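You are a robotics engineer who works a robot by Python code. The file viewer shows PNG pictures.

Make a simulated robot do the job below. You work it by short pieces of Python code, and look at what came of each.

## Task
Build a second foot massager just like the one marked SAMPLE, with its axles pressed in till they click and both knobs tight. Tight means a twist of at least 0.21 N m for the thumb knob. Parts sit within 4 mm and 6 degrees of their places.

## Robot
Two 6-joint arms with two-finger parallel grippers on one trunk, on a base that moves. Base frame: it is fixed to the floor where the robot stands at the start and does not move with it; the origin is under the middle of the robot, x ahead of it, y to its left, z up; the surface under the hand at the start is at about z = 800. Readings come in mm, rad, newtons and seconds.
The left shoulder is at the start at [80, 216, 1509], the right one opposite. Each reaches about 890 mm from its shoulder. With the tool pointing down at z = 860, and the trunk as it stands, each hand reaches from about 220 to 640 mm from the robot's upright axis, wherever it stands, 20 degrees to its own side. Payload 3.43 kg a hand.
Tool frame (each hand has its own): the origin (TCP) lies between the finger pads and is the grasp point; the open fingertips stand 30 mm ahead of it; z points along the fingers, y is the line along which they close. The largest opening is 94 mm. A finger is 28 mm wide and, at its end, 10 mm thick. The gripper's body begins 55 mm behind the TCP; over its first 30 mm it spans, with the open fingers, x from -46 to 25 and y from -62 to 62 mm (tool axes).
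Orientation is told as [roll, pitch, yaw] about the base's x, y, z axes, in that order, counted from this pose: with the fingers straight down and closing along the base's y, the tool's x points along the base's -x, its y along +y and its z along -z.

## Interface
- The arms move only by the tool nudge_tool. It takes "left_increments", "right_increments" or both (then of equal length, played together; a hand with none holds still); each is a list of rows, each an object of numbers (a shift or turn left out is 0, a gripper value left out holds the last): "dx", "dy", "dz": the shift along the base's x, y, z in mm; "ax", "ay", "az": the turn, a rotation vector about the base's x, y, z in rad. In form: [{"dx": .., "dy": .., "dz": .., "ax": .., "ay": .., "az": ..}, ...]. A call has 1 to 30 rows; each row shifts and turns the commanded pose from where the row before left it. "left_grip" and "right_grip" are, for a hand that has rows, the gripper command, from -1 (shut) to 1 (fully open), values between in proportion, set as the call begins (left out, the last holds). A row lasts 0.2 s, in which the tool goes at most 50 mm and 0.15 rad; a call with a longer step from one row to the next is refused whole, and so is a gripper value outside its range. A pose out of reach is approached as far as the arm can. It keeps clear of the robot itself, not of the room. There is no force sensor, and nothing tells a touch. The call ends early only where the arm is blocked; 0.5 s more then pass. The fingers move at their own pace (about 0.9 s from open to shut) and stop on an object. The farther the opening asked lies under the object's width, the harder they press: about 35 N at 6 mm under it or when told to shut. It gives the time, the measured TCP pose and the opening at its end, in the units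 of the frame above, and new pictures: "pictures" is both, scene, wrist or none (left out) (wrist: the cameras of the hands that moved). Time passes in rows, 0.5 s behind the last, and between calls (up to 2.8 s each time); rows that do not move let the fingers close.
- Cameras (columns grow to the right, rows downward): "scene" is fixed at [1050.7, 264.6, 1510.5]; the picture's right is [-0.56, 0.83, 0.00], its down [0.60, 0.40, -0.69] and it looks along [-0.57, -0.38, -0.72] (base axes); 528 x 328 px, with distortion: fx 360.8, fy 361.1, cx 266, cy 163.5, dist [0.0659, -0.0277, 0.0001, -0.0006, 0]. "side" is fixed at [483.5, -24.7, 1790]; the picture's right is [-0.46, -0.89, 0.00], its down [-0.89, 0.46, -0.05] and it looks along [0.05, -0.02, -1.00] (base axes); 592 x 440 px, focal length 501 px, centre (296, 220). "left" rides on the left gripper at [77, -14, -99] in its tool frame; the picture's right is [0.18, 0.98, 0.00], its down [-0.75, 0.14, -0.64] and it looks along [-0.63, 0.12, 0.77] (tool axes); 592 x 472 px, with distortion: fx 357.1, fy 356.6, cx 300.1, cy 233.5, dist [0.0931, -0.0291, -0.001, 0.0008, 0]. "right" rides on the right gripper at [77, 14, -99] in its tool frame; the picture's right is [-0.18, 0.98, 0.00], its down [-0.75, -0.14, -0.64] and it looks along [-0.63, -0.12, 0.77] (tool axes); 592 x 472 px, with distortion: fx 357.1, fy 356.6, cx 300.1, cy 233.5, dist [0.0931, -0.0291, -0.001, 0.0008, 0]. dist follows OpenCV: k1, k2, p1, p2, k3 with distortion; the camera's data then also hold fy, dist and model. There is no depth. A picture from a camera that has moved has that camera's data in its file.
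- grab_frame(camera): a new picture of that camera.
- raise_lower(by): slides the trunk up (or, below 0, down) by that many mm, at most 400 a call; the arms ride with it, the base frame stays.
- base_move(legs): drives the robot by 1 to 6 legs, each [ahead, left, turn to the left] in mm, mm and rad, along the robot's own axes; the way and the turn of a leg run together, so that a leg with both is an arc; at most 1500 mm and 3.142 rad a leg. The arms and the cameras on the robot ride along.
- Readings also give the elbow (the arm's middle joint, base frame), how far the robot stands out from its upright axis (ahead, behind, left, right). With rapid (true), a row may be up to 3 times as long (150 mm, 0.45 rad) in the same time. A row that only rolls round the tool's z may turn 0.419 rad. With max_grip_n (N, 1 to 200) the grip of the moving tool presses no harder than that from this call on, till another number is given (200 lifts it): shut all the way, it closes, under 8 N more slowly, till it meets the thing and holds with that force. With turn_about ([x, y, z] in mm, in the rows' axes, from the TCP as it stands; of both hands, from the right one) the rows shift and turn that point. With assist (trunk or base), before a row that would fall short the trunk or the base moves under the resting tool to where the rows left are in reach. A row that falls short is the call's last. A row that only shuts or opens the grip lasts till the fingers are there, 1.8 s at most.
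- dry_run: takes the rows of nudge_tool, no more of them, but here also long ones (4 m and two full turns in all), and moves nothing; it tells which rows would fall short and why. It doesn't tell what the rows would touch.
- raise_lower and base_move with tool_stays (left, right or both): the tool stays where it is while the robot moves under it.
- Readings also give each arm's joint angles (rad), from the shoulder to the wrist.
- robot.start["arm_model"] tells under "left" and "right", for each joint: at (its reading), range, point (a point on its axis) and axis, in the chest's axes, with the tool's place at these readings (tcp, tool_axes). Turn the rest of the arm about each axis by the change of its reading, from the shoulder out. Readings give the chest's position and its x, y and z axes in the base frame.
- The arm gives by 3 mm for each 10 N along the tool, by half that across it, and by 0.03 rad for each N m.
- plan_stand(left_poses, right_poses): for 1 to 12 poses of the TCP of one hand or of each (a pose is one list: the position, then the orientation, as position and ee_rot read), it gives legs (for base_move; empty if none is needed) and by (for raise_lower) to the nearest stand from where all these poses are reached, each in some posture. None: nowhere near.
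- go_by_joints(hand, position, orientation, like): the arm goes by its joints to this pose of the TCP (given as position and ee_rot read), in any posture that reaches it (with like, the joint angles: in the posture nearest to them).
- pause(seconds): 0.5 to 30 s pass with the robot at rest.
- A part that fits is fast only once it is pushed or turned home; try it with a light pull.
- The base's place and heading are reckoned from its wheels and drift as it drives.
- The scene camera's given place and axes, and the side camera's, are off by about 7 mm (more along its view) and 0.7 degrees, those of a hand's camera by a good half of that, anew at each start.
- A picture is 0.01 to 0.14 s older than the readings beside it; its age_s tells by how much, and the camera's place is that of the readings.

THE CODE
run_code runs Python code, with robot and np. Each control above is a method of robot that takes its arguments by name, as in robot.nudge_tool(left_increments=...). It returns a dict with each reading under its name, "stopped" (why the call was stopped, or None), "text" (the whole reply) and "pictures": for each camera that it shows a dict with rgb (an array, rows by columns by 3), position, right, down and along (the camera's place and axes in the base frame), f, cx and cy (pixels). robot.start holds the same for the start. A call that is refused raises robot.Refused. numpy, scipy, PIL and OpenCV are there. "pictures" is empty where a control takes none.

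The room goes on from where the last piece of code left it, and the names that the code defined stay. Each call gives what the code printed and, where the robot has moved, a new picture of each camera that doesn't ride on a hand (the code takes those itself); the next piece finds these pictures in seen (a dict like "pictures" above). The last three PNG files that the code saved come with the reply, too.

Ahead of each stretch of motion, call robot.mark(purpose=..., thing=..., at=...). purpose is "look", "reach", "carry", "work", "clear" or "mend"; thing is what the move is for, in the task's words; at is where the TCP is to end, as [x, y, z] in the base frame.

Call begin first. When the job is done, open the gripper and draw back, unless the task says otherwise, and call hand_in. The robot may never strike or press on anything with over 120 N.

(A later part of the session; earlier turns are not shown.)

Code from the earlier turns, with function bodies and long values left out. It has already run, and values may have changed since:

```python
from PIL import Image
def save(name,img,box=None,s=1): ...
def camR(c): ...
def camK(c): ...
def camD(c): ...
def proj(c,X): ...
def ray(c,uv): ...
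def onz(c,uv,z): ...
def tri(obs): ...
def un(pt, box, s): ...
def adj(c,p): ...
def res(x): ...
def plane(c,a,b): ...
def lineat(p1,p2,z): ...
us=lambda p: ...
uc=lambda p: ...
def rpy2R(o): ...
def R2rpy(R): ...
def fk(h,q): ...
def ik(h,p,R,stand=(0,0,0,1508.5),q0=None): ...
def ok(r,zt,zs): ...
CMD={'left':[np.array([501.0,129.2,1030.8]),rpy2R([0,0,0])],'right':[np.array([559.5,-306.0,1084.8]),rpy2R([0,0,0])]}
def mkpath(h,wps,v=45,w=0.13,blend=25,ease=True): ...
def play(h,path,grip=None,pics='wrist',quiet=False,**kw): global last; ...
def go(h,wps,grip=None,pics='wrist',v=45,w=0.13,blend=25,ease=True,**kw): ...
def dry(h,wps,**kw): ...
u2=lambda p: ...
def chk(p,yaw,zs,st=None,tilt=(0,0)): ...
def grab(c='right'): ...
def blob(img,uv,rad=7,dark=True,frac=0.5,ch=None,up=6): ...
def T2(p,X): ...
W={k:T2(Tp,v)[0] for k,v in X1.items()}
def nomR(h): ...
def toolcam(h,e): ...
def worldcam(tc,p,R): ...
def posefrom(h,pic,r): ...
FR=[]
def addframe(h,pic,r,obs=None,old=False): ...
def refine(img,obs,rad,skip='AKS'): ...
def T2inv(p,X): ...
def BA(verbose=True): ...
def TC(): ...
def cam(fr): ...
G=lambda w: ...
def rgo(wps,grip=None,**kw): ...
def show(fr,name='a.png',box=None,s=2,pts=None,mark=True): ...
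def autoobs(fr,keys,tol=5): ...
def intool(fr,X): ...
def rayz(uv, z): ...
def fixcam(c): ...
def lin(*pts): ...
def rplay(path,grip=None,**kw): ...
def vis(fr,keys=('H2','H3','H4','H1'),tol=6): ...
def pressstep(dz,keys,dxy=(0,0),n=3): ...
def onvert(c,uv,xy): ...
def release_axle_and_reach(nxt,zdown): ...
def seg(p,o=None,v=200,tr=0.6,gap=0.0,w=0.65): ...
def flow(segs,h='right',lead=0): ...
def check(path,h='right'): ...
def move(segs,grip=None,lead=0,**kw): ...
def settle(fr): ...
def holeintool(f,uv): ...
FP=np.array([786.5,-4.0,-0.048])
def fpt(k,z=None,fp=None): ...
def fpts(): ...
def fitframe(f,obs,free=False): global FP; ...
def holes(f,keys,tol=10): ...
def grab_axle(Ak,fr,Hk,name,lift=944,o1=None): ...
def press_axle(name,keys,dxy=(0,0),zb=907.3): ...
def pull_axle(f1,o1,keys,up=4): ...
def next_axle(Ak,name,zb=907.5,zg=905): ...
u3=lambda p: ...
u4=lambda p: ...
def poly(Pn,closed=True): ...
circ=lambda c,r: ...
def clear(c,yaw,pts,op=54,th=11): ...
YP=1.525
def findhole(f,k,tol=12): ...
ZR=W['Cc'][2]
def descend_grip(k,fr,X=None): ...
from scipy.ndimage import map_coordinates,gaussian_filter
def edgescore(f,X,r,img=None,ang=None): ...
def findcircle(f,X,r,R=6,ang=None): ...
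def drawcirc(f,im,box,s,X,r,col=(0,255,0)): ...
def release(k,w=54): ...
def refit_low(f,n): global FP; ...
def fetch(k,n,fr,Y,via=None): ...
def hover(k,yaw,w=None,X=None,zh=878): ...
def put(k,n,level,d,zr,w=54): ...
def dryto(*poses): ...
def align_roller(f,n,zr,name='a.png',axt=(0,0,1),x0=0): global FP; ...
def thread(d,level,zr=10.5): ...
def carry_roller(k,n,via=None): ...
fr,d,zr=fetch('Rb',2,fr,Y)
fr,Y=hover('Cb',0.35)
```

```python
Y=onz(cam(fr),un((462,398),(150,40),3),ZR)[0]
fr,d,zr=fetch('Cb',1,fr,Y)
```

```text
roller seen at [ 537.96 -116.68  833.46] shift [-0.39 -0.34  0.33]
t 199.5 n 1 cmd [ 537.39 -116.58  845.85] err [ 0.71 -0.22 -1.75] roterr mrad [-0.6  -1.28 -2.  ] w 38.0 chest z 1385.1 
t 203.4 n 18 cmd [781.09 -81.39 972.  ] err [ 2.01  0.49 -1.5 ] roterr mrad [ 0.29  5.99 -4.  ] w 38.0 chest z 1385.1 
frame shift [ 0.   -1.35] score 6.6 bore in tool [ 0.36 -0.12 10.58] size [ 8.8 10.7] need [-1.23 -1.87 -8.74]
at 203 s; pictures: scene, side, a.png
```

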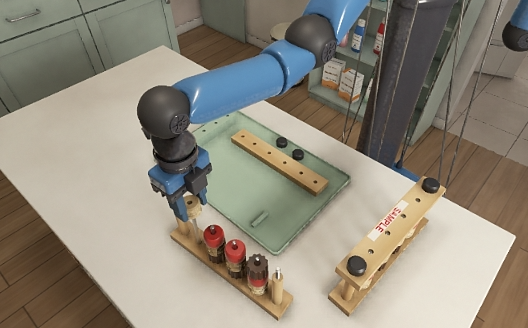

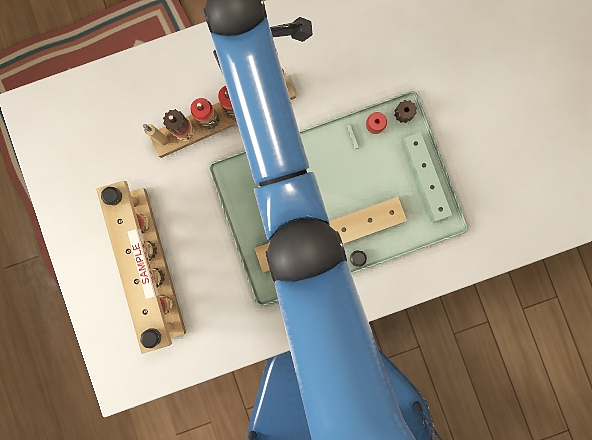

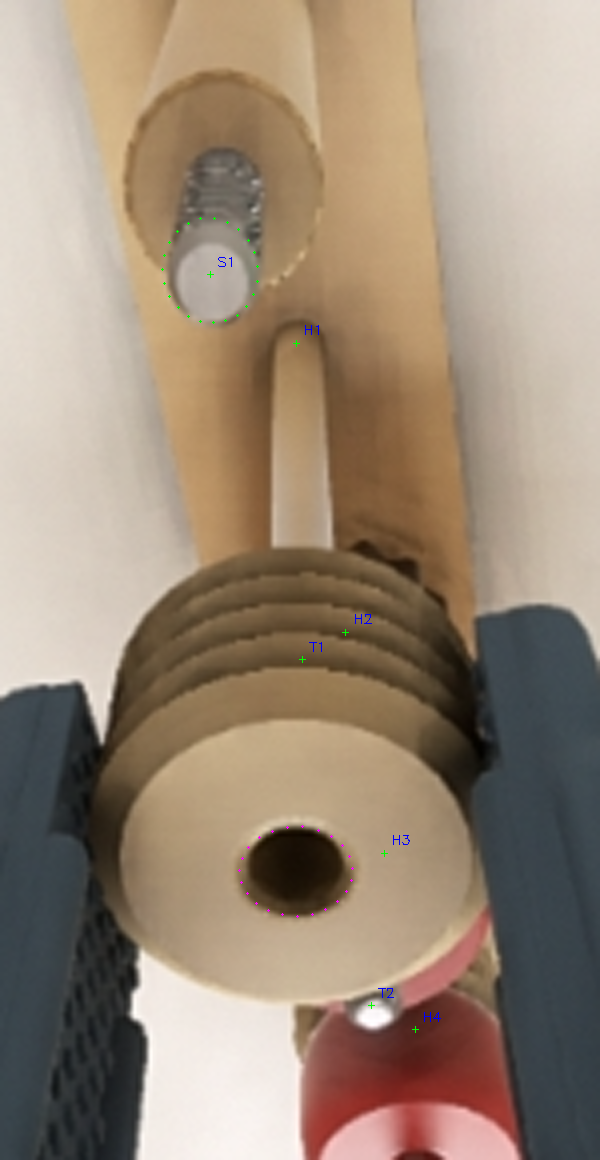

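```python
def near(f,n,R=6):
    if n>1: X=fpt('T%d'%(n-1)); X[2]-=1.8; r_=4.0
    else: X=fpt('S1'); r_=3.0
    Y,s_=findcircle(f,X,r_,R=R); return X,Y,s_,r_
def align_roller(f,n,zr,name='a.png',axt=(0,0,1),x0=0):
    global FP
    X,Y,sc_,r_=near(f,n); FP=FP+np.r_[(Y-X)[:2],0]
    B0=f['p']+f['R']@[x0,0,zr]; u=proj(cam(f),B0)[0]; b=blob(f['rgb'],u,22,frac=.7); b=blob(f['rgb'],b[0],20,frac=.7)
    Bt=rayz(b[0],zr); B=f['p']+f['R']@(Bt+28*np.array(axt)); T=fpt('T%d'%n)
    print('frame shift',(Y-X)[:2],'score',round(sc_,1),'bore in tool',Bt,'size',(np.array(b[1][:2])*138/357).round(1),'need',(T-B))
    box=(230,0,380,290); im=show(f,None,box,4,pts=fpts()); drawcirc(f,im,box,4,Y,r_); drawcirc(f,im,box,4,f['p']+f['R']@Bt,5.3,(255,0,255)); Image.fromarray(im).save(name)
    return T-B
def refit_low(f,n):
    global FP
    X,Y,s_,_=near(f,n,3)
    if s_>6.5: FP=FP+np.r_[(Y-X)[:2],0]
    print('frame after release',(Y-X)[:2],round(s_,1))
d=align_roller(fr,1,zr)
assert abs(d[0]+1.4)<0.7 and abs(d[1]+1.2)<0.7,d
d[1]+=0.3
f3=put('Cb',1,0,d,zr)
fr,Y=hover('Ra',1.45)
```

```text
frame shift [0.   0.75] score 8.2 bore in tool [ 0.36 -0.12 10.58] size [ 8.8 10.7] need [-1.23 -1.12 -8.74]
t 204.9 n 6 cmd [779.85 -82.21 954.76] err [ 1.35 -0.49 -1.66] roterr mrad [ 2.19  3.9  -4.  ] w 38.0 chest z 1385.1 
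t 206.5 n 6 cmd [779.85 -82.21 887.  ] err [ 2.25  0.91 -1.7 ] roterr mrad [ 0.19  4.   -4.  ] w 38.0 chest z 1385.1 
frame after release [-0.15 -0.6 ] 9.3
t 210.4 n 14 cmd [ 633.74 -264.09  878.  ] err [ 1.66 -2.71 -1.6 ] roterr mrad [ 0.99 -0.12 -1.  ] w 54.0 chest z 1385.1 
seen [ 632.4  -262.96  833.46] shift [-1.34  1.13  0.36]
at 210 s; pictures: scene, side, a.png, b.png, c.png
```

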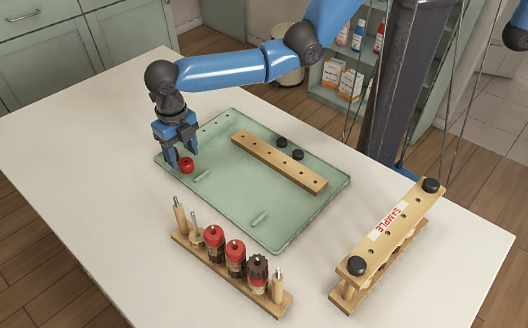

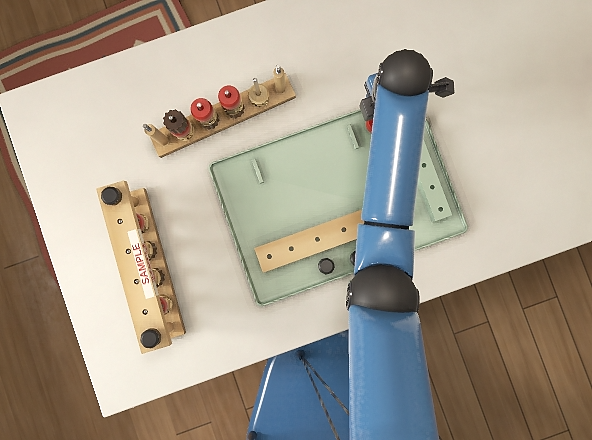

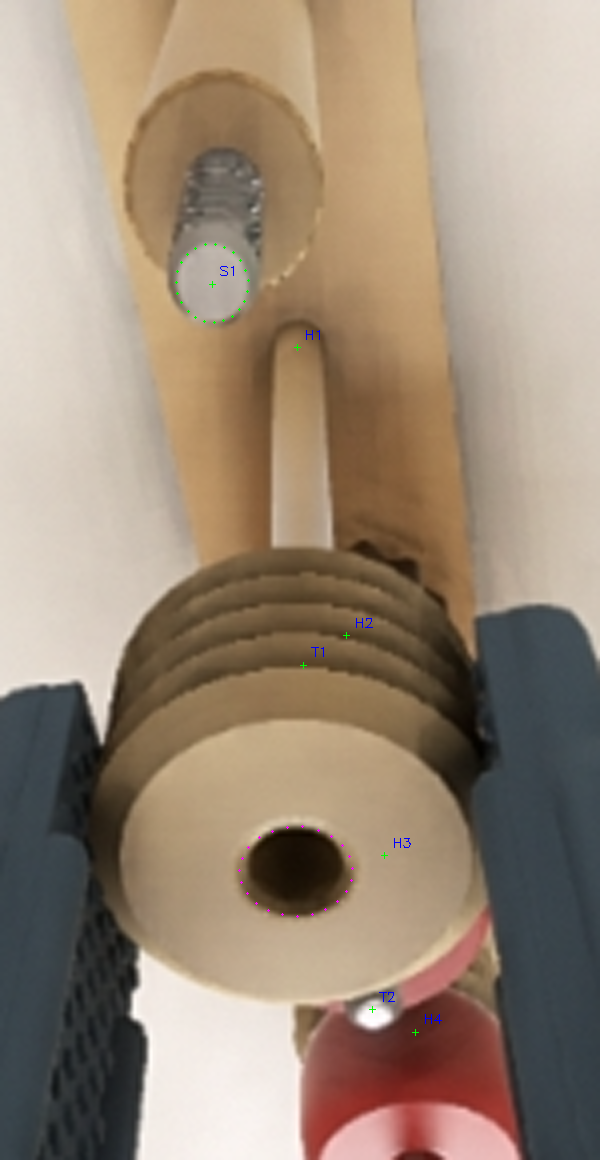

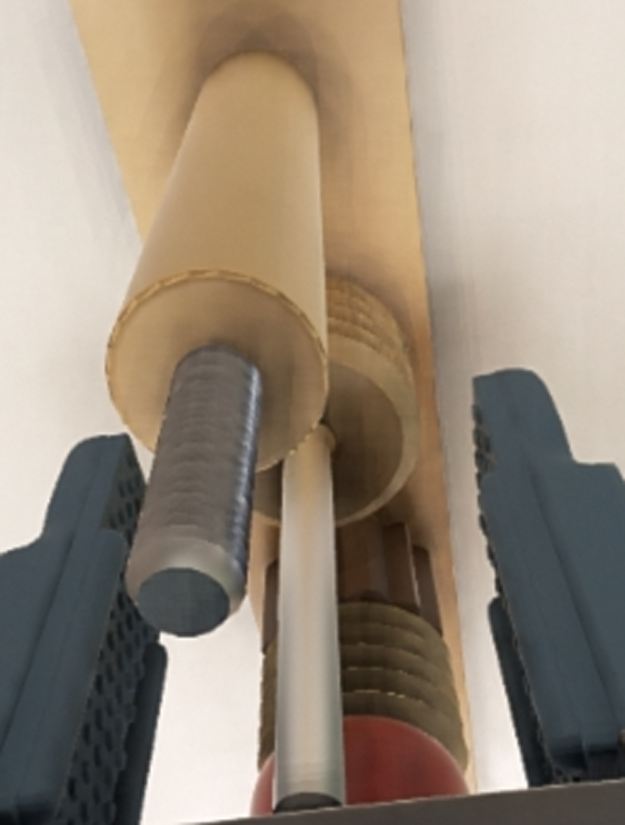

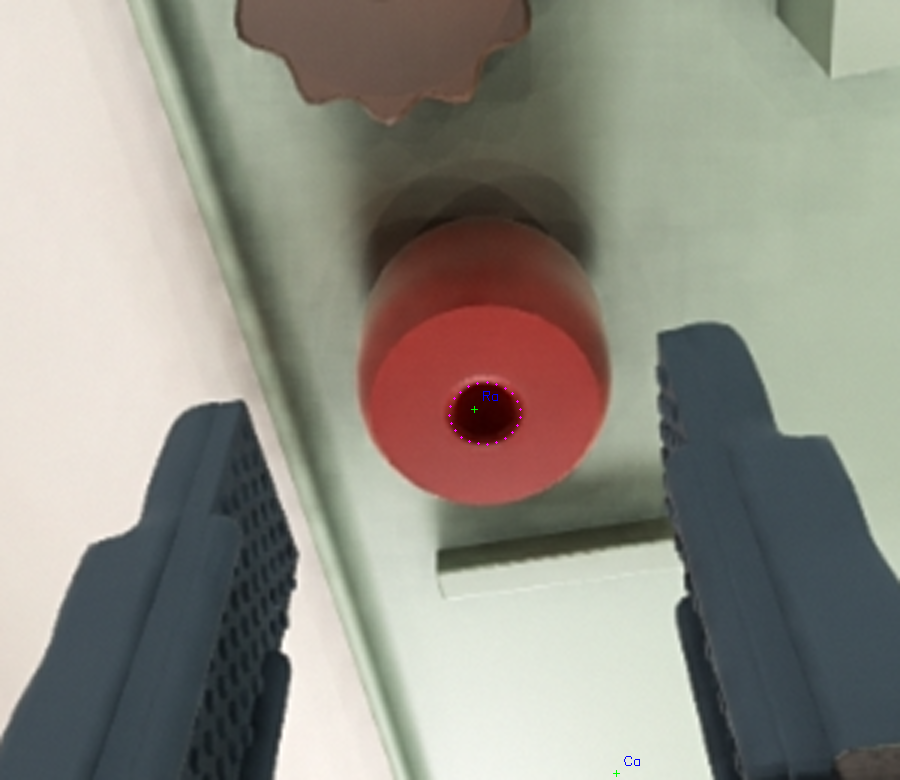

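```python
fr,d,zr=fetch('Ra',1,fr,Y)
```

```text
roller seen at [ 632.4  -262.96  833.46] shift [-1.34  1.13  0.36]
t 212.6 n 1 cmd [ 631.13 -261.34  845.45] err [ 1.27 -1.86 -4.15] roterr mrad [-0. -0. -1.] w 38.8 chest z 1385.1 
t 216.0 n 15 cmd [780.94 -82.59 972.  ] err [ 1.06 -1.11 -2.7 ] roterr mrad [ 0.33  6.99 -4.  ] w 38.8 chest z 1385.1 
frame shift [-0.3  0. ] score 7.5 bore in tool [ 0.96 -0.09  8.25] size [ 9.  11.3] need [ -0.26   1.63 -10.55]
at 216 s; pictures: scene, side, a.png
```

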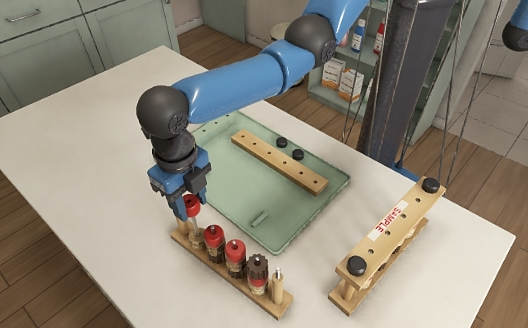

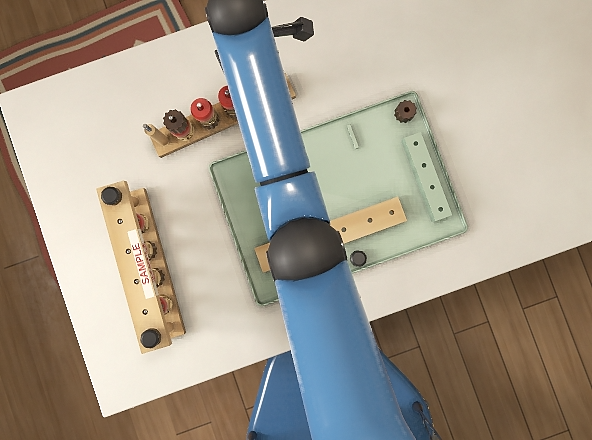

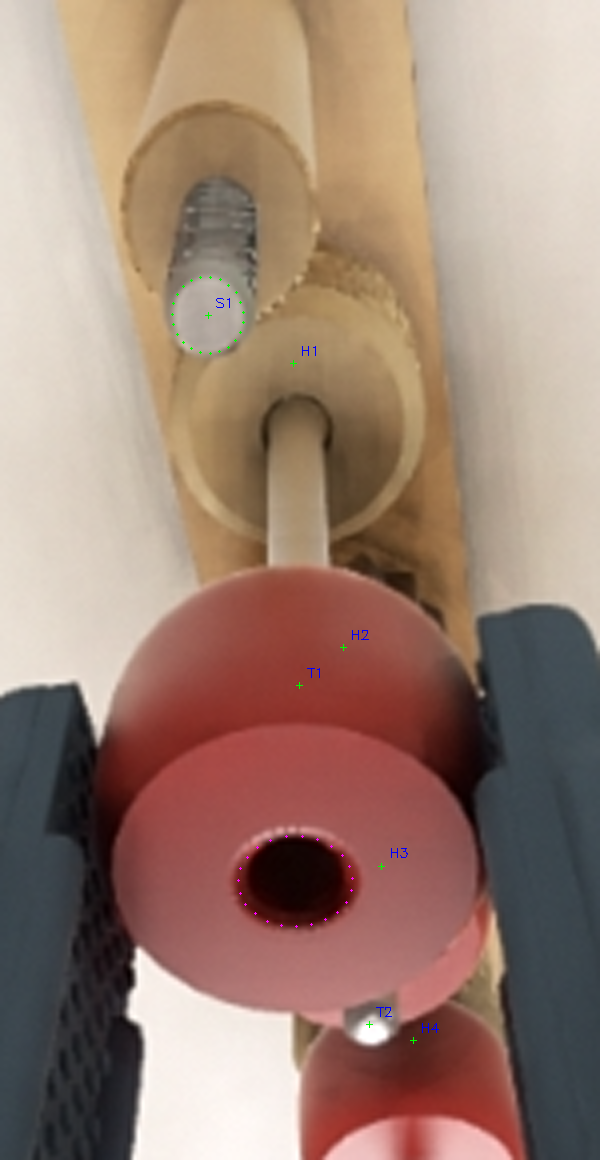

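```python
f3=put('Ra',1,1,d,zr+0.7)
fr,Y=hover('Ba',0.35)
```

```text
t 217.4 n 6 cmd [780.67 -80.97 952.95] err [ 1.13  0.17 -0.25] roterr mrad [ 0.33  6.99 -4.  ] w 38.8 chest z 1385.1 
t 218.7 n 5 cmd [780.67 -80.97 887.  ] err [ 0.53 -0.23 -3.2 ] roterr mrad [-0.71  6.04 -5.  ] w 38.8 chest z 1384.6 
frame after release [-0.3  0.3] 9.1
t 223.5 n 17 cmd [ 628.56 -325.15  878.  ] err [ 1.54  0.15 -2.  ] roterr mrad [ 4.7   1.71 -1.  ] w 54.0 chest z 1383.8 
seen [ 628.02 -324.8   833.46] shift [-0.54  0.35  0.29]
at 224 s; pictures: scene, side, b.png, c.png
```

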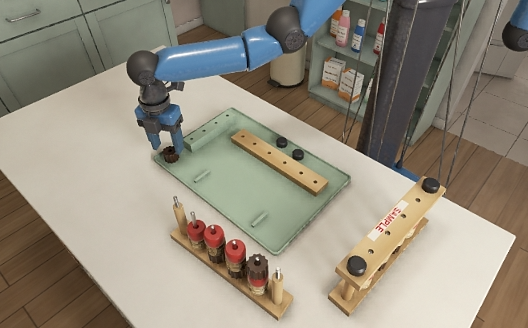

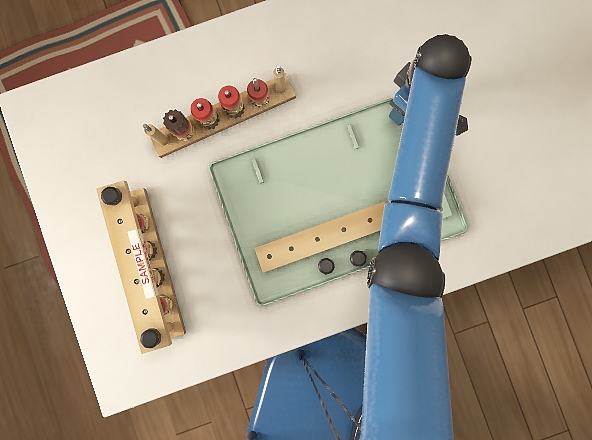

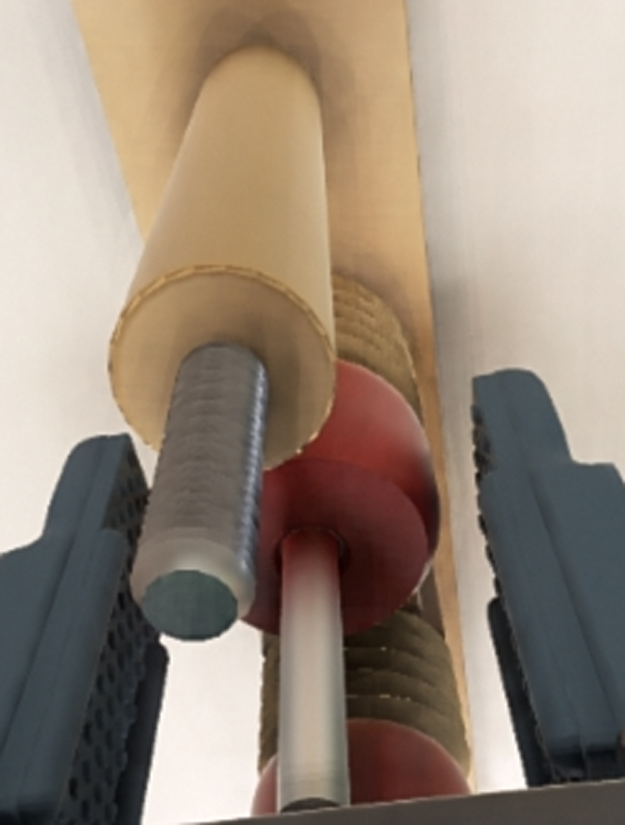

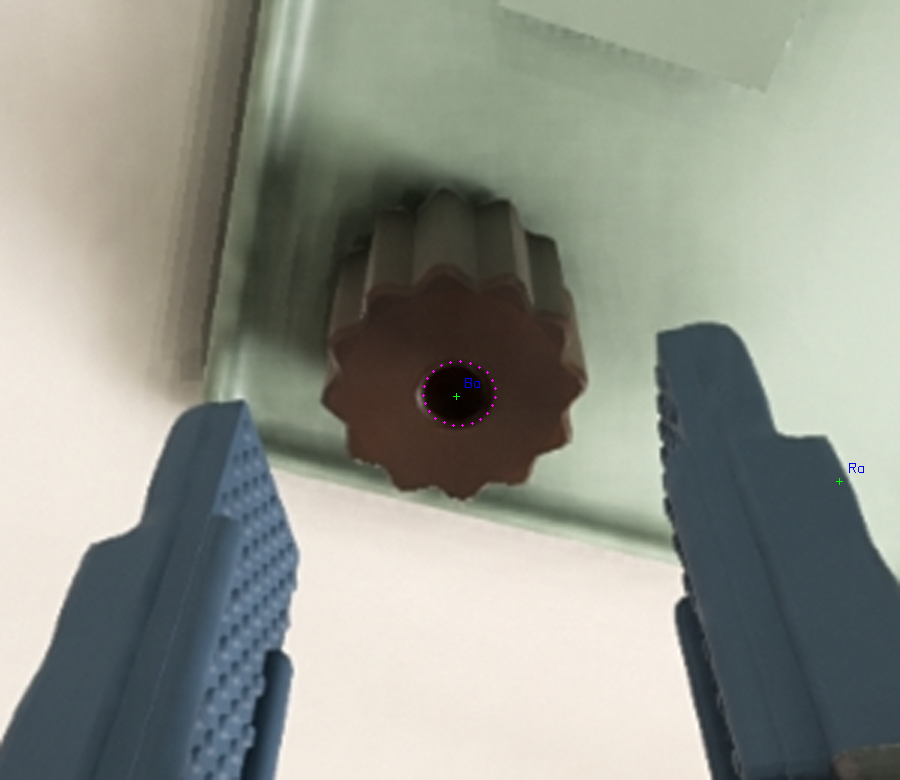

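```python
Y=W['Ba']; e=fr['p']-fr['cmd']; c=np.array([Y[0]-e[0],Y[1]-e[1],847.5])
robot.mark(purpose='reach',thing='brown roller',at=[Y[0],Y[1],845])
f=move([seg(c,v=70,tr=.3)]); assert f['p'][2]<848
fg=rplay(lin(c),grip=0); assert 35<fg['w']<43
zr=(fg['p'][2]+f['p'][2])/2-ZR
fr=carry_roller('Ba',1)
d=align_roller(fr,1,zr)
```

```text
t 224.8 n 4 cmd [ 626.95 -326.25  847.5 ] err [ 0.75  0.95 -2.4 ] roterr mrad [ 5.29  3.   -0.  ] w 54.0 chest z 1383.8 
t 225.8 n 1 cmd [ 626.95 -326.25  847.5 ] err [ 1.15  1.25 -1.6 ] roterr mrad [ 5.29  3.   -0.  ] w 38.5 chest z 1383.8 
t 229.9 n 18 cmd [780.34 -82.29 972.  ] err [ 2.66 -0.61 -2.1 ] roterr mrad [-2.05 -0.9  -6.  ] w 38.5 chest z 1383.8 
frame shift [ 1.35 -0.75] score 8.0 bore in tool [-1.01 -0.21 12.22] size [ 9.  11.8] need [-0.26 -1.53 -6.22]
at 230 s; pictures: scene, side, a.png
```

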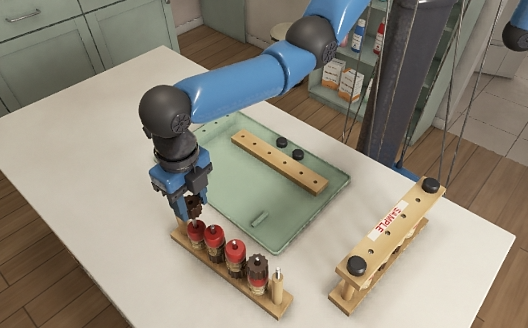

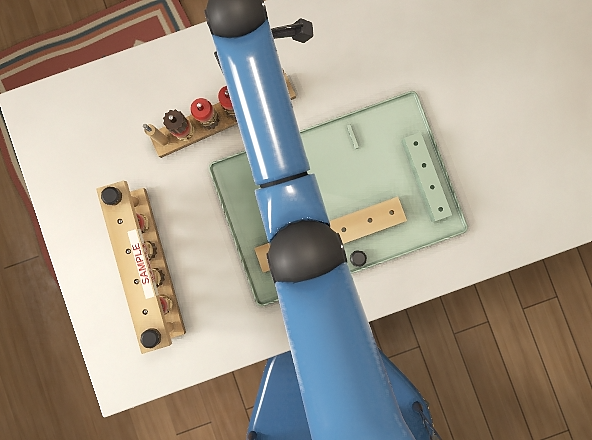

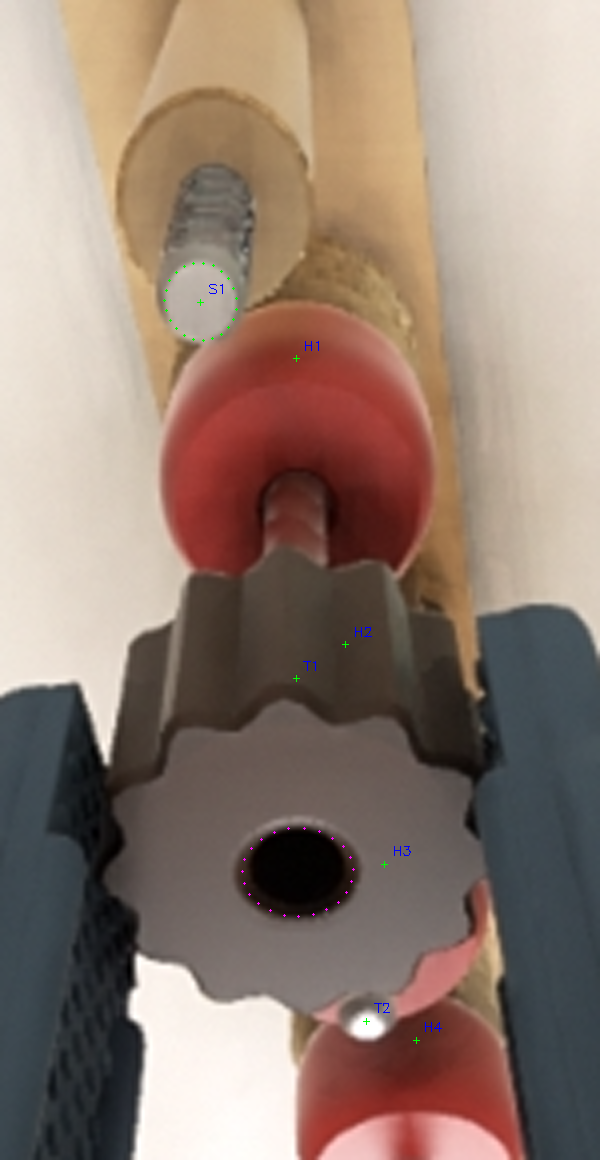

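```python
d[1]+=0.3
f3=put('Ba',1,2,d,zr)
RC=np.mean([W['R%d'%i] for i in range(6)],0); dr=(W['R5']-W['R0'])[:2]; yr=np.arctan2(dr[1],dr[0]); dr/=np.linalg.norm(dr); print(RC,yr)
X=RC.copy(); X[:2]-=4*dr
c=CMD['right'][0].copy()
robot.mark(purpose='reach',thing='top rail',at=[X[0],X[1],839])
sg=[seg((c[0],c[1],968),v=150,tr=.4,gap=0.35),seg((c[0]-62,c[1]+2,968),v=190,tr=.5,gap=0.05),seg((610,-85,915),(0,0,1.5),v=190),seg((X[0]-1,X[1],868),(0,0,yr),v=190)]
fr=move(sg,grip=62)
autoobs(fr,['R1','R2','R3','R4'],tol=8)
show(fr,'a.png')
```

```text
t 231.3 n 6 cmd [780.08 -83.53 957.28] err [ 2.32  1.83 -2.18] roterr mrad [-1.95  1.1  -6.  ] w 38.5 chest z 1383.8 
t 232.4 n 4 cmd [780.08 -83.53 919.31] err [ 2.32  1.43 -1.81] roterr mrad [-2.05 -0.9  -6.  ] w 38.5 chest z 1384.0 
frame after release [-1.05  1.2 ] 5.7
[479.28 -85.6  821.68] 1.452105670837358
t 236.4 n 14 cmd [477.81 -89.58 868.  ] err [ 1.39  2.18 -2.  ] roterr mrad [ 2.98 -0.35  1.89] w 61.4 chest z 1383.9 
R2 [3.1 3.4] [9.5 9.8]; R3 [2.  2.1] [7.5 9.7]; R4 [1.3 1.6] [6.1 9.5];
at 236 s; pictures: scene, side, b.png, a.png
```

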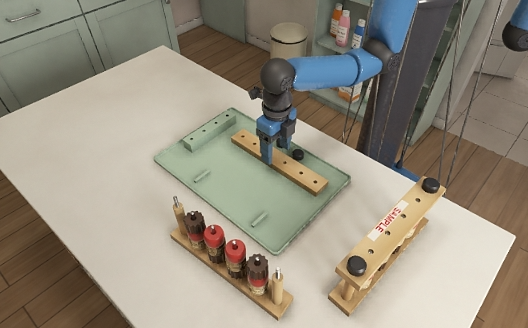

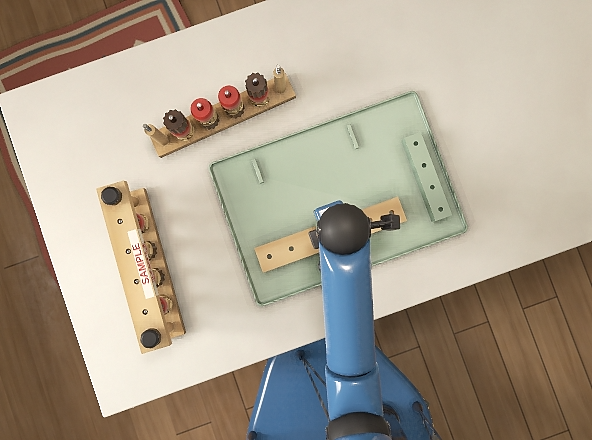

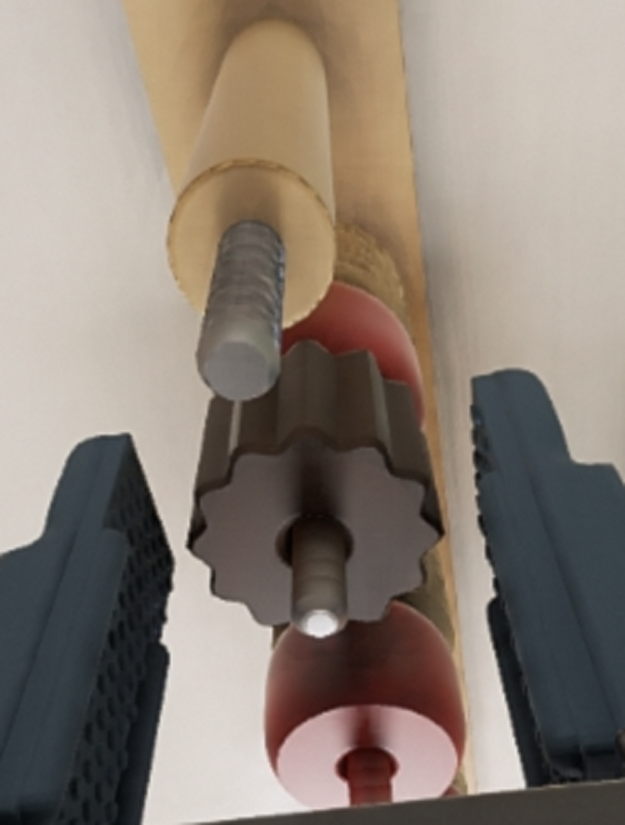

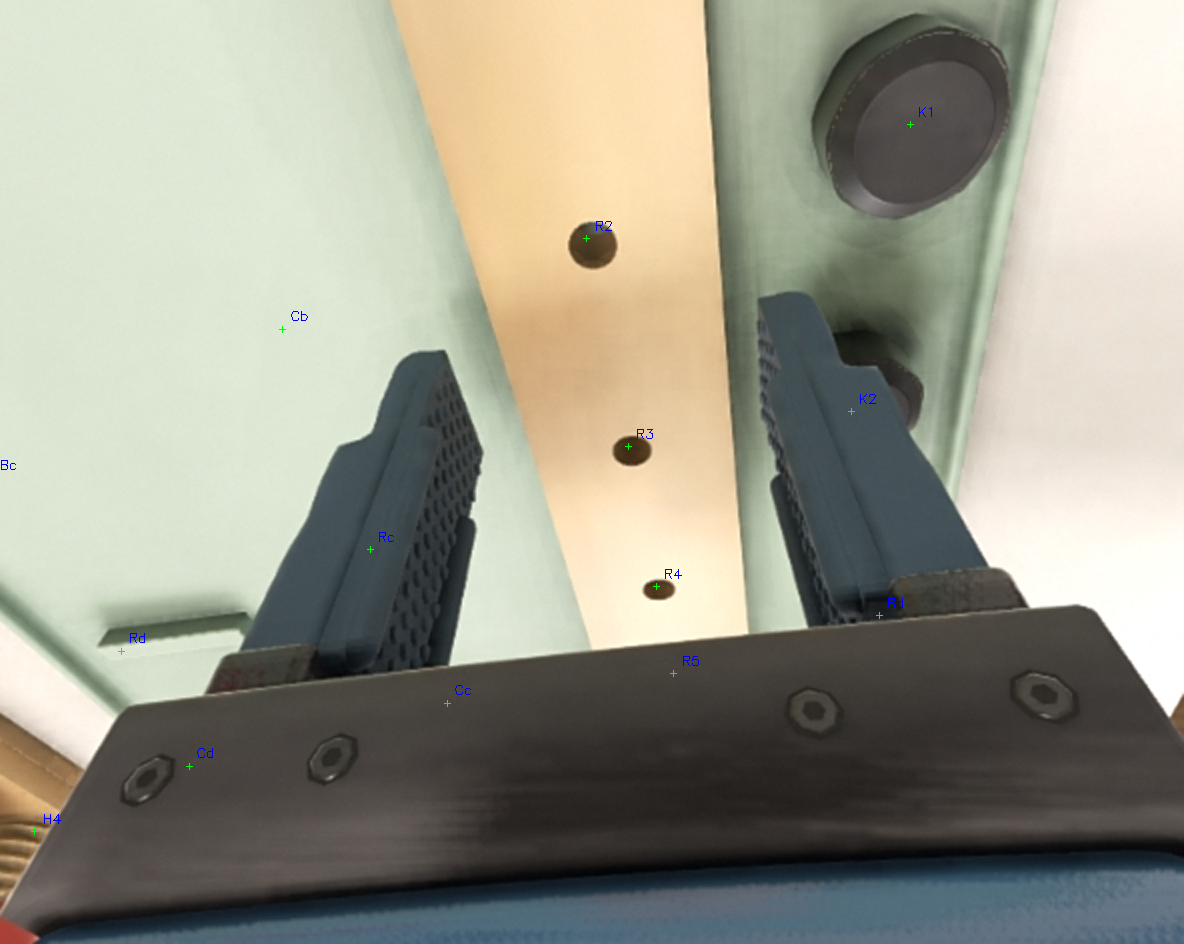

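```python
best=max([(findcircle(fr,W['K1'],r_,R=4)[::-1]+(r_,)) for r_ in (11,11.5,12,12.5)],key=lambda t:t[0]); print(best)
fr['obs']['K1']=proj(cam(fr),best[1])[0]
BA(); print(W['K1'],W['K2'])
RC=np.mean([W['R%d'%i] for i in range(6)],0); dr=(W['R5']-W['R0'])[:2]; yr=np.arctan2(dr[1],dr[0]); dr/=np.linalg.norm(dr); print(RC,yr)
print([intool(fr,W[k]) for k in ('R2','R3','R4')],fr['p']-fr['cmd'],R2rpy(fr['R']))
e=fr['p']-fr['cmd']; tg=np.r_[RC[:2]-4*dr-e[:2],839.5+1.5]
f=move([seg(tg,(0,0,yr),v=60,tr=.3)]); assert f['p'][2]<842
fg=rplay(lin(tg),grip=0)
show(fg,'a.png')
```

```text
(np.float32(5.107786), array([ 411.98, -110.61,  819.05]), 12)
rms 0.49 right mount [ 4.38  0.02  2.29  5.4   2.1  -4.36] sd [0.32 0.18 1.18 1.01 1.51 0.91] g [ 13.48  29.34  24.18 -62.96  39.09  21.47   0.4 ]
outliers []
[ 412.79 -112.6   820.29] [427.89 -50.85 820.26]
[478.86 -85.47 821.81] 1.4516754116221775
[array([24.09,  0.85, 43.59]), array([-29.9 ,   0.64,  43.77]), array([-83.87,   0.43,  43.94])] [ 1.47  1.03 -2.53] [-0.   -0.    1.46]
t 237.5 n 4 cmd [476.92 -90.47 841.  ] err [ 1.38  0.57 -1.1 ] roterr mrad [3.21 1.63 2.33] w 61.4 chest z 1383.9 
t 239.1 n 1 cmd [476.92 -90.47 841.  ] err [ 1.28  0.47 -1.7 ] roterr mrad [3.21 1.63 2.33] w 49.5 chest z 1383.9
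at 239 s; pictures: scene, side, a.png
```

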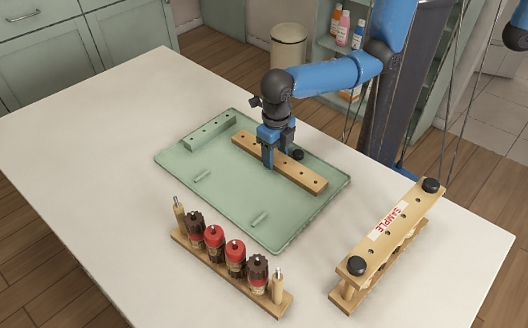

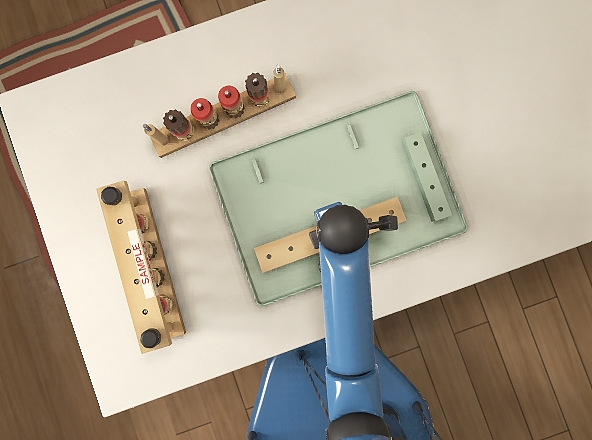

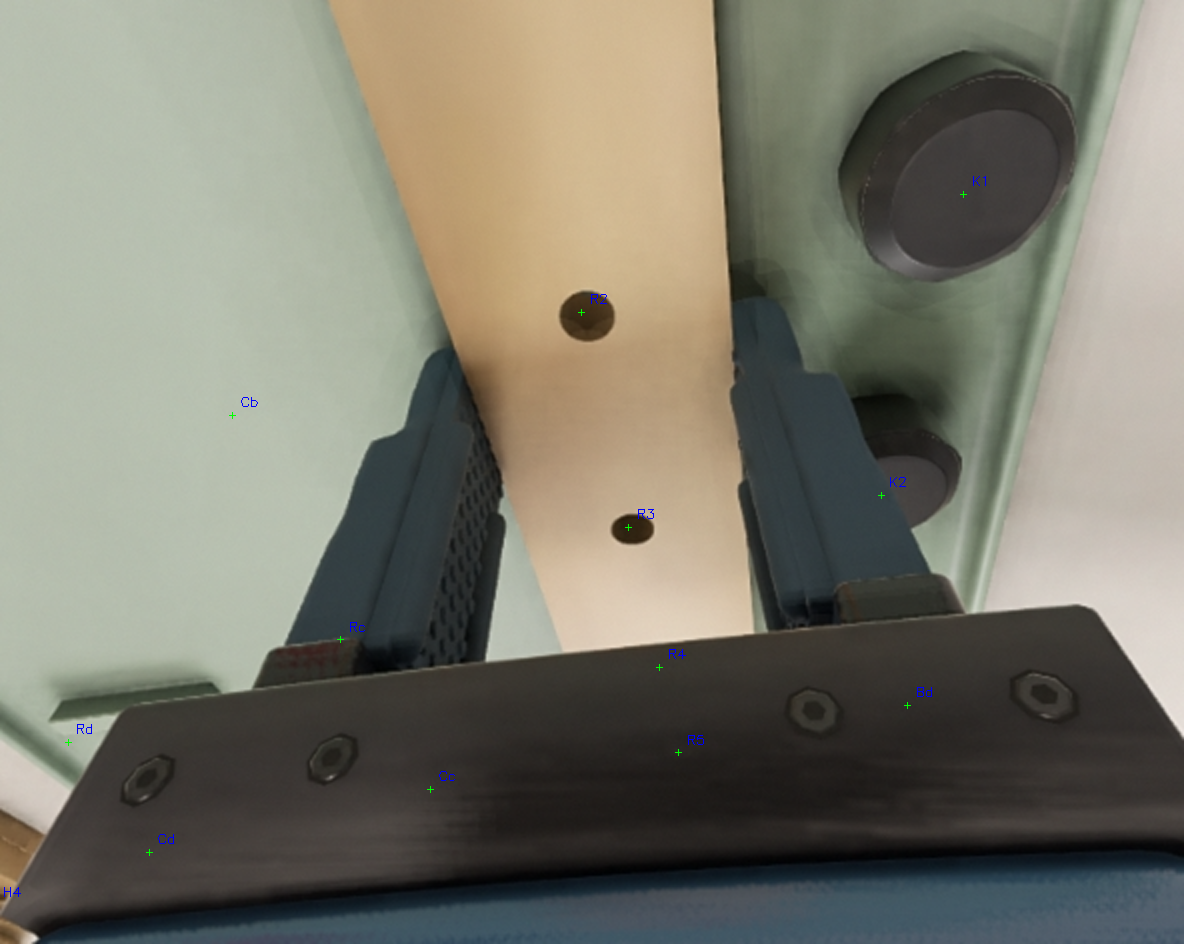

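```python
fr['obs'].pop('K1'); BA()
for f_ in FR: pass
tg=np.array([FP[0]-58,FP[1]-1.5,981])
robot.mark(purpose='carry',thing='top rail',at=[FP[0],FP[1]-4,942])
c=CMD['right'][0].copy()
fr=move([seg((c[0],c[1],885),v=110,tr=.5,gap=.3),seg((620,-45,908),(0,0,1.5),v=170),seg(tg,(0,0,YP),v=150,tr=.7)])
```

```text
rms 0.48 right mount [ 4.36  0.02  2.28  5.36  2.23 -4.32] sd [0.32 0.18 1.18 1.01 1.52 0.91] g [ 13.48  29.34  24.16 -62.96  39.09  21.47   0.4 ]
outliers []
t 242.6 n 16 cmd [728.43  -3.33 981.  ] err [ 2.07  1.63 -4.9 ] roterr mrad [-3.9   2.18 -1.  ] w 49.5 chest z 1383.9
at 243 s; pictures: scene, side
```

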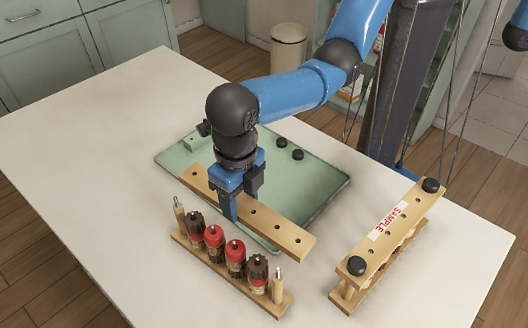

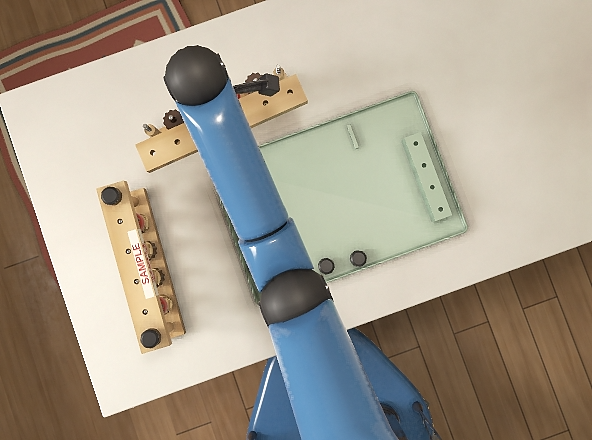

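```python
fs=settle(fr)
show(fs,'a.png',pts=fpts())
show(fs,'b.png',(60,0,300,330),4,pts=fpts())
save('c.png',seen['scene']['rgb'],(150,140,320,328),5)
```

```text
settled by [-0.04 -0.37  0.21]
at 243 s; pictures: a.png, b.png, c.png
```

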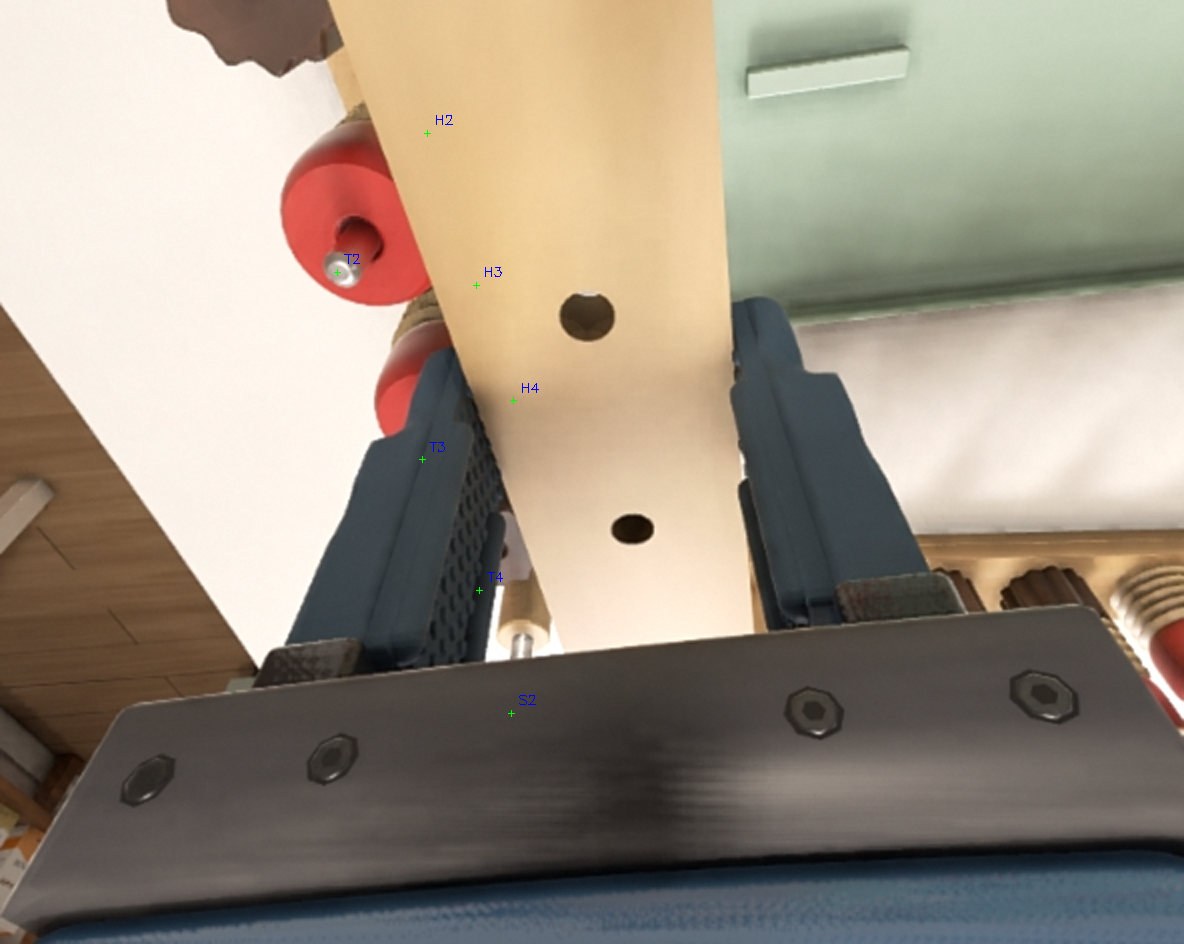

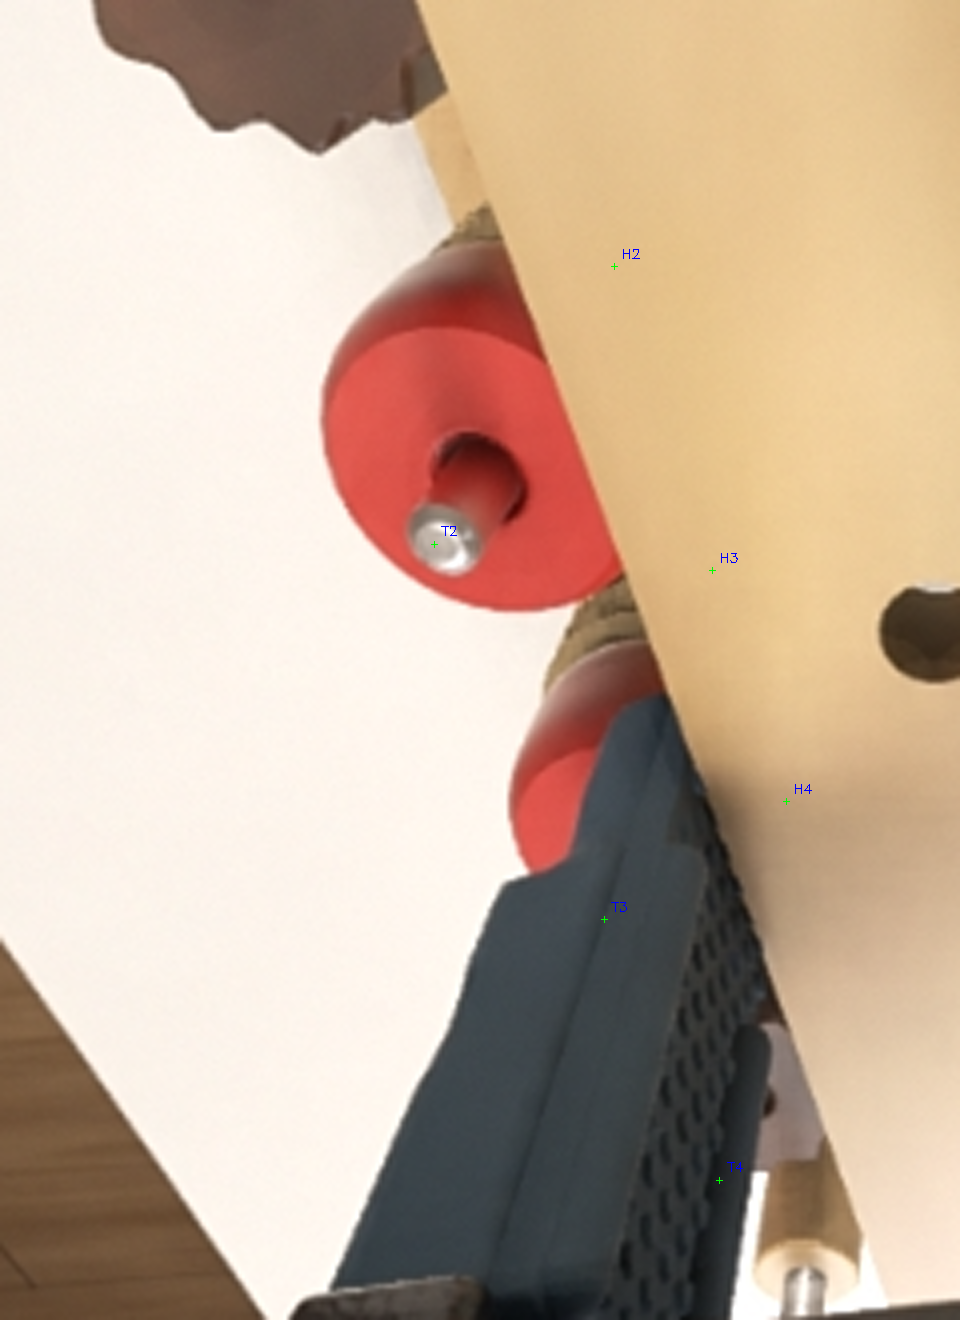

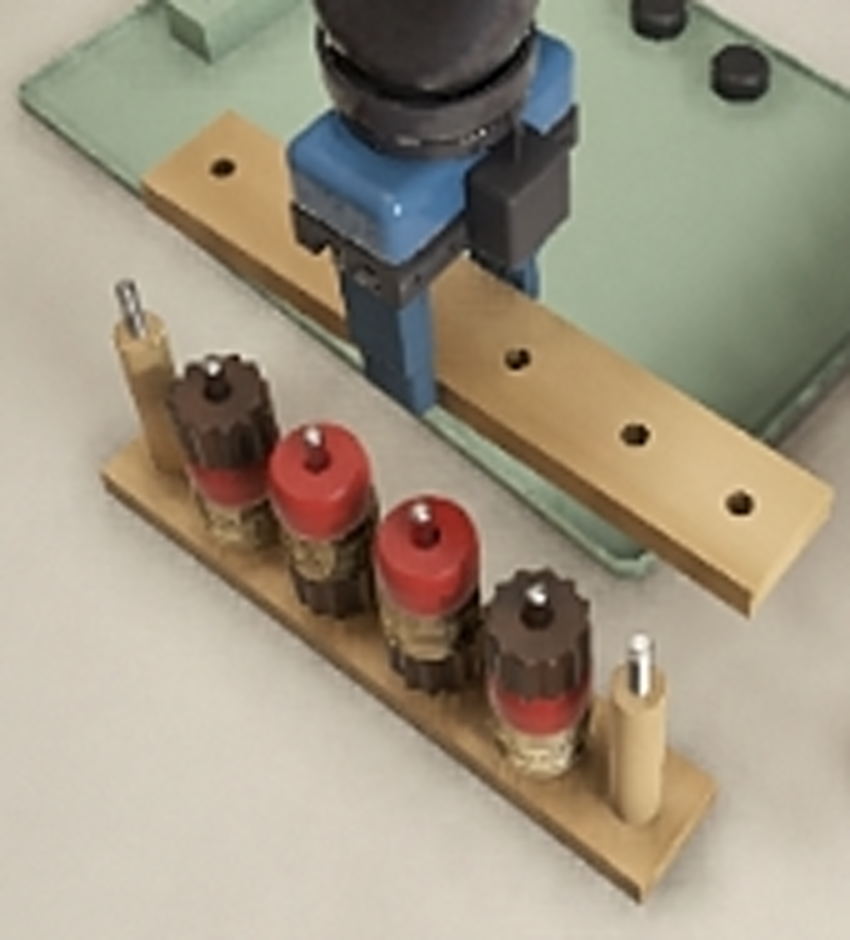

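```python
tc=TC()
o2=blob(fg['rgb'],u2((587,316)),22,frac=.6)[0]; o3=blob(fs['rgb'],u2((632,529)),16,frac=.6)[0]; print(o2,o3,blob(fg['rgb'],u2((632,529)),16,frac=.6)[0], fg['p'][2]-821.8)
for z in (16.5,17.5,18.5):
    a,b=rayz(o2,z),rayz(o3,z); print(z,a,b,np.linalg.norm(a-b),1000*(a[1]-b[1])/54)
# rail edges in the tool frame
def edgepts(img,rows,cols):
    out=[]
    for v,(a,b) in zip(rows,cols):
        s=gaussian_filter(img[v-1:v+2,a:b].astype(float).mean(0),(0.6,0)); g=np.linalg.norm(np.diff(s,axis=0),axis=1); i=int(np.argmax(g[1:-1]))+1
        out.append((a+i+.5+0.5*(g[i-1]-g[i+1])/(g[i-1]-2*g[i]+g[i+1]),v))
    return np.array(out)
for f_ in (fg,fs):
    rowsL=[5,25,45,65,85,105,125,145,165,305,315]; eL=edgepts(f_['rgb'],rowsL,[(int(164+v*.361)-5,int(164+v*.361)+6) for v in rowsL])
    rowsR=[5,25,45,65,85,105,125,140,300,310]; eR=edgepts(f_['rgb'],rowsR,[(int(356.5+v*.063)-4,int(356.5+v*.063)+5) for v in rowsR])
    for e_ in (eL,eR):
        Q=np.array([rayz(u,17.5) for u in e_]); pf=np.polyfit(Q[:,0],Q[:,1],1); print('edge slope mrad',1000*pf[0],'y0',pf[1],(Q[:,1]-np.polyval(pf,Q[:,0])).round(2))
X=fpt('T2'); X[2]-=1.8; Y,s_=findcircle(fs,X,4.0); print('T2',Y,Y-X,s_,intool(fs,Y))
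X=fpt('S2',908.5); print((proj(cam(fs),X)[0]-[60,0]+.5)*4-.5)
show(fs,'b.png',(235,295,285,335),20,mark=False)
sc_im=np.mean([grab('scene')['rgb'] for _ in range(6)],0).astype(np.uint8); sd_im=np.mean([grab('side')['rgb'] for _ in range(6)],0).astype(np.uint8)
save('a.png',sc_im,(165,160,315,300),8); save('c.png',sd_im,(130,55,320,180),6)
```

```text
[293.09 157.73] [315.85 264.14] [315.82 264.14] 17.72694478920357
16.5 [22.83  0.1  16.5 ] [-30.33  -0.07  16.5 ] 53.157391802732526 3.1199254873722397
17.5 [22.31 -0.02 17.5 ] [-31.31  -0.19  17.5 ] 53.626912750196055 3.1474827154673375
18.5 [21.79 -0.15 18.5 ] [-32.3   -0.32  18.5 ] 54.09643369765956 3.175039943562402
edge slope mrad 3.453044528498033 y0 -25.01293213499827 [-0.04 -0.05 -0.04  0.   -0.01  0.08  0.02  0.01  0.08 -0.04 -0.  ]
edge slope mrad 3.225037675174116 y0 24.83995714954509 [ 0.03  0.02 -0.   -0.   -0.03 -0.01 -0.07  0.06 -0.01  0.01]
edge slope mrad 7.267140118155316 y0 -25.418448638591627 [ 0.13 -1.41  0.19  0.19  0.16  0.21  0.25  0.22  0.32  0.52 -0.79]
edge slope mrad 2.7915737736643176 y0 24.823488616334394 [ 0.03  0.02  0.01  0.01 -0.01 -0.02 -0.09  0.02  0.    0.01]
T2 [784.73 -28.35 921.6 ] [-0.45  0.45  0.  ] 8.163653 [ 23.22 -56.15  55.17]
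[ 799.28 1276.01]
at 243 s; pictures: b.png, a.png, c.png
```

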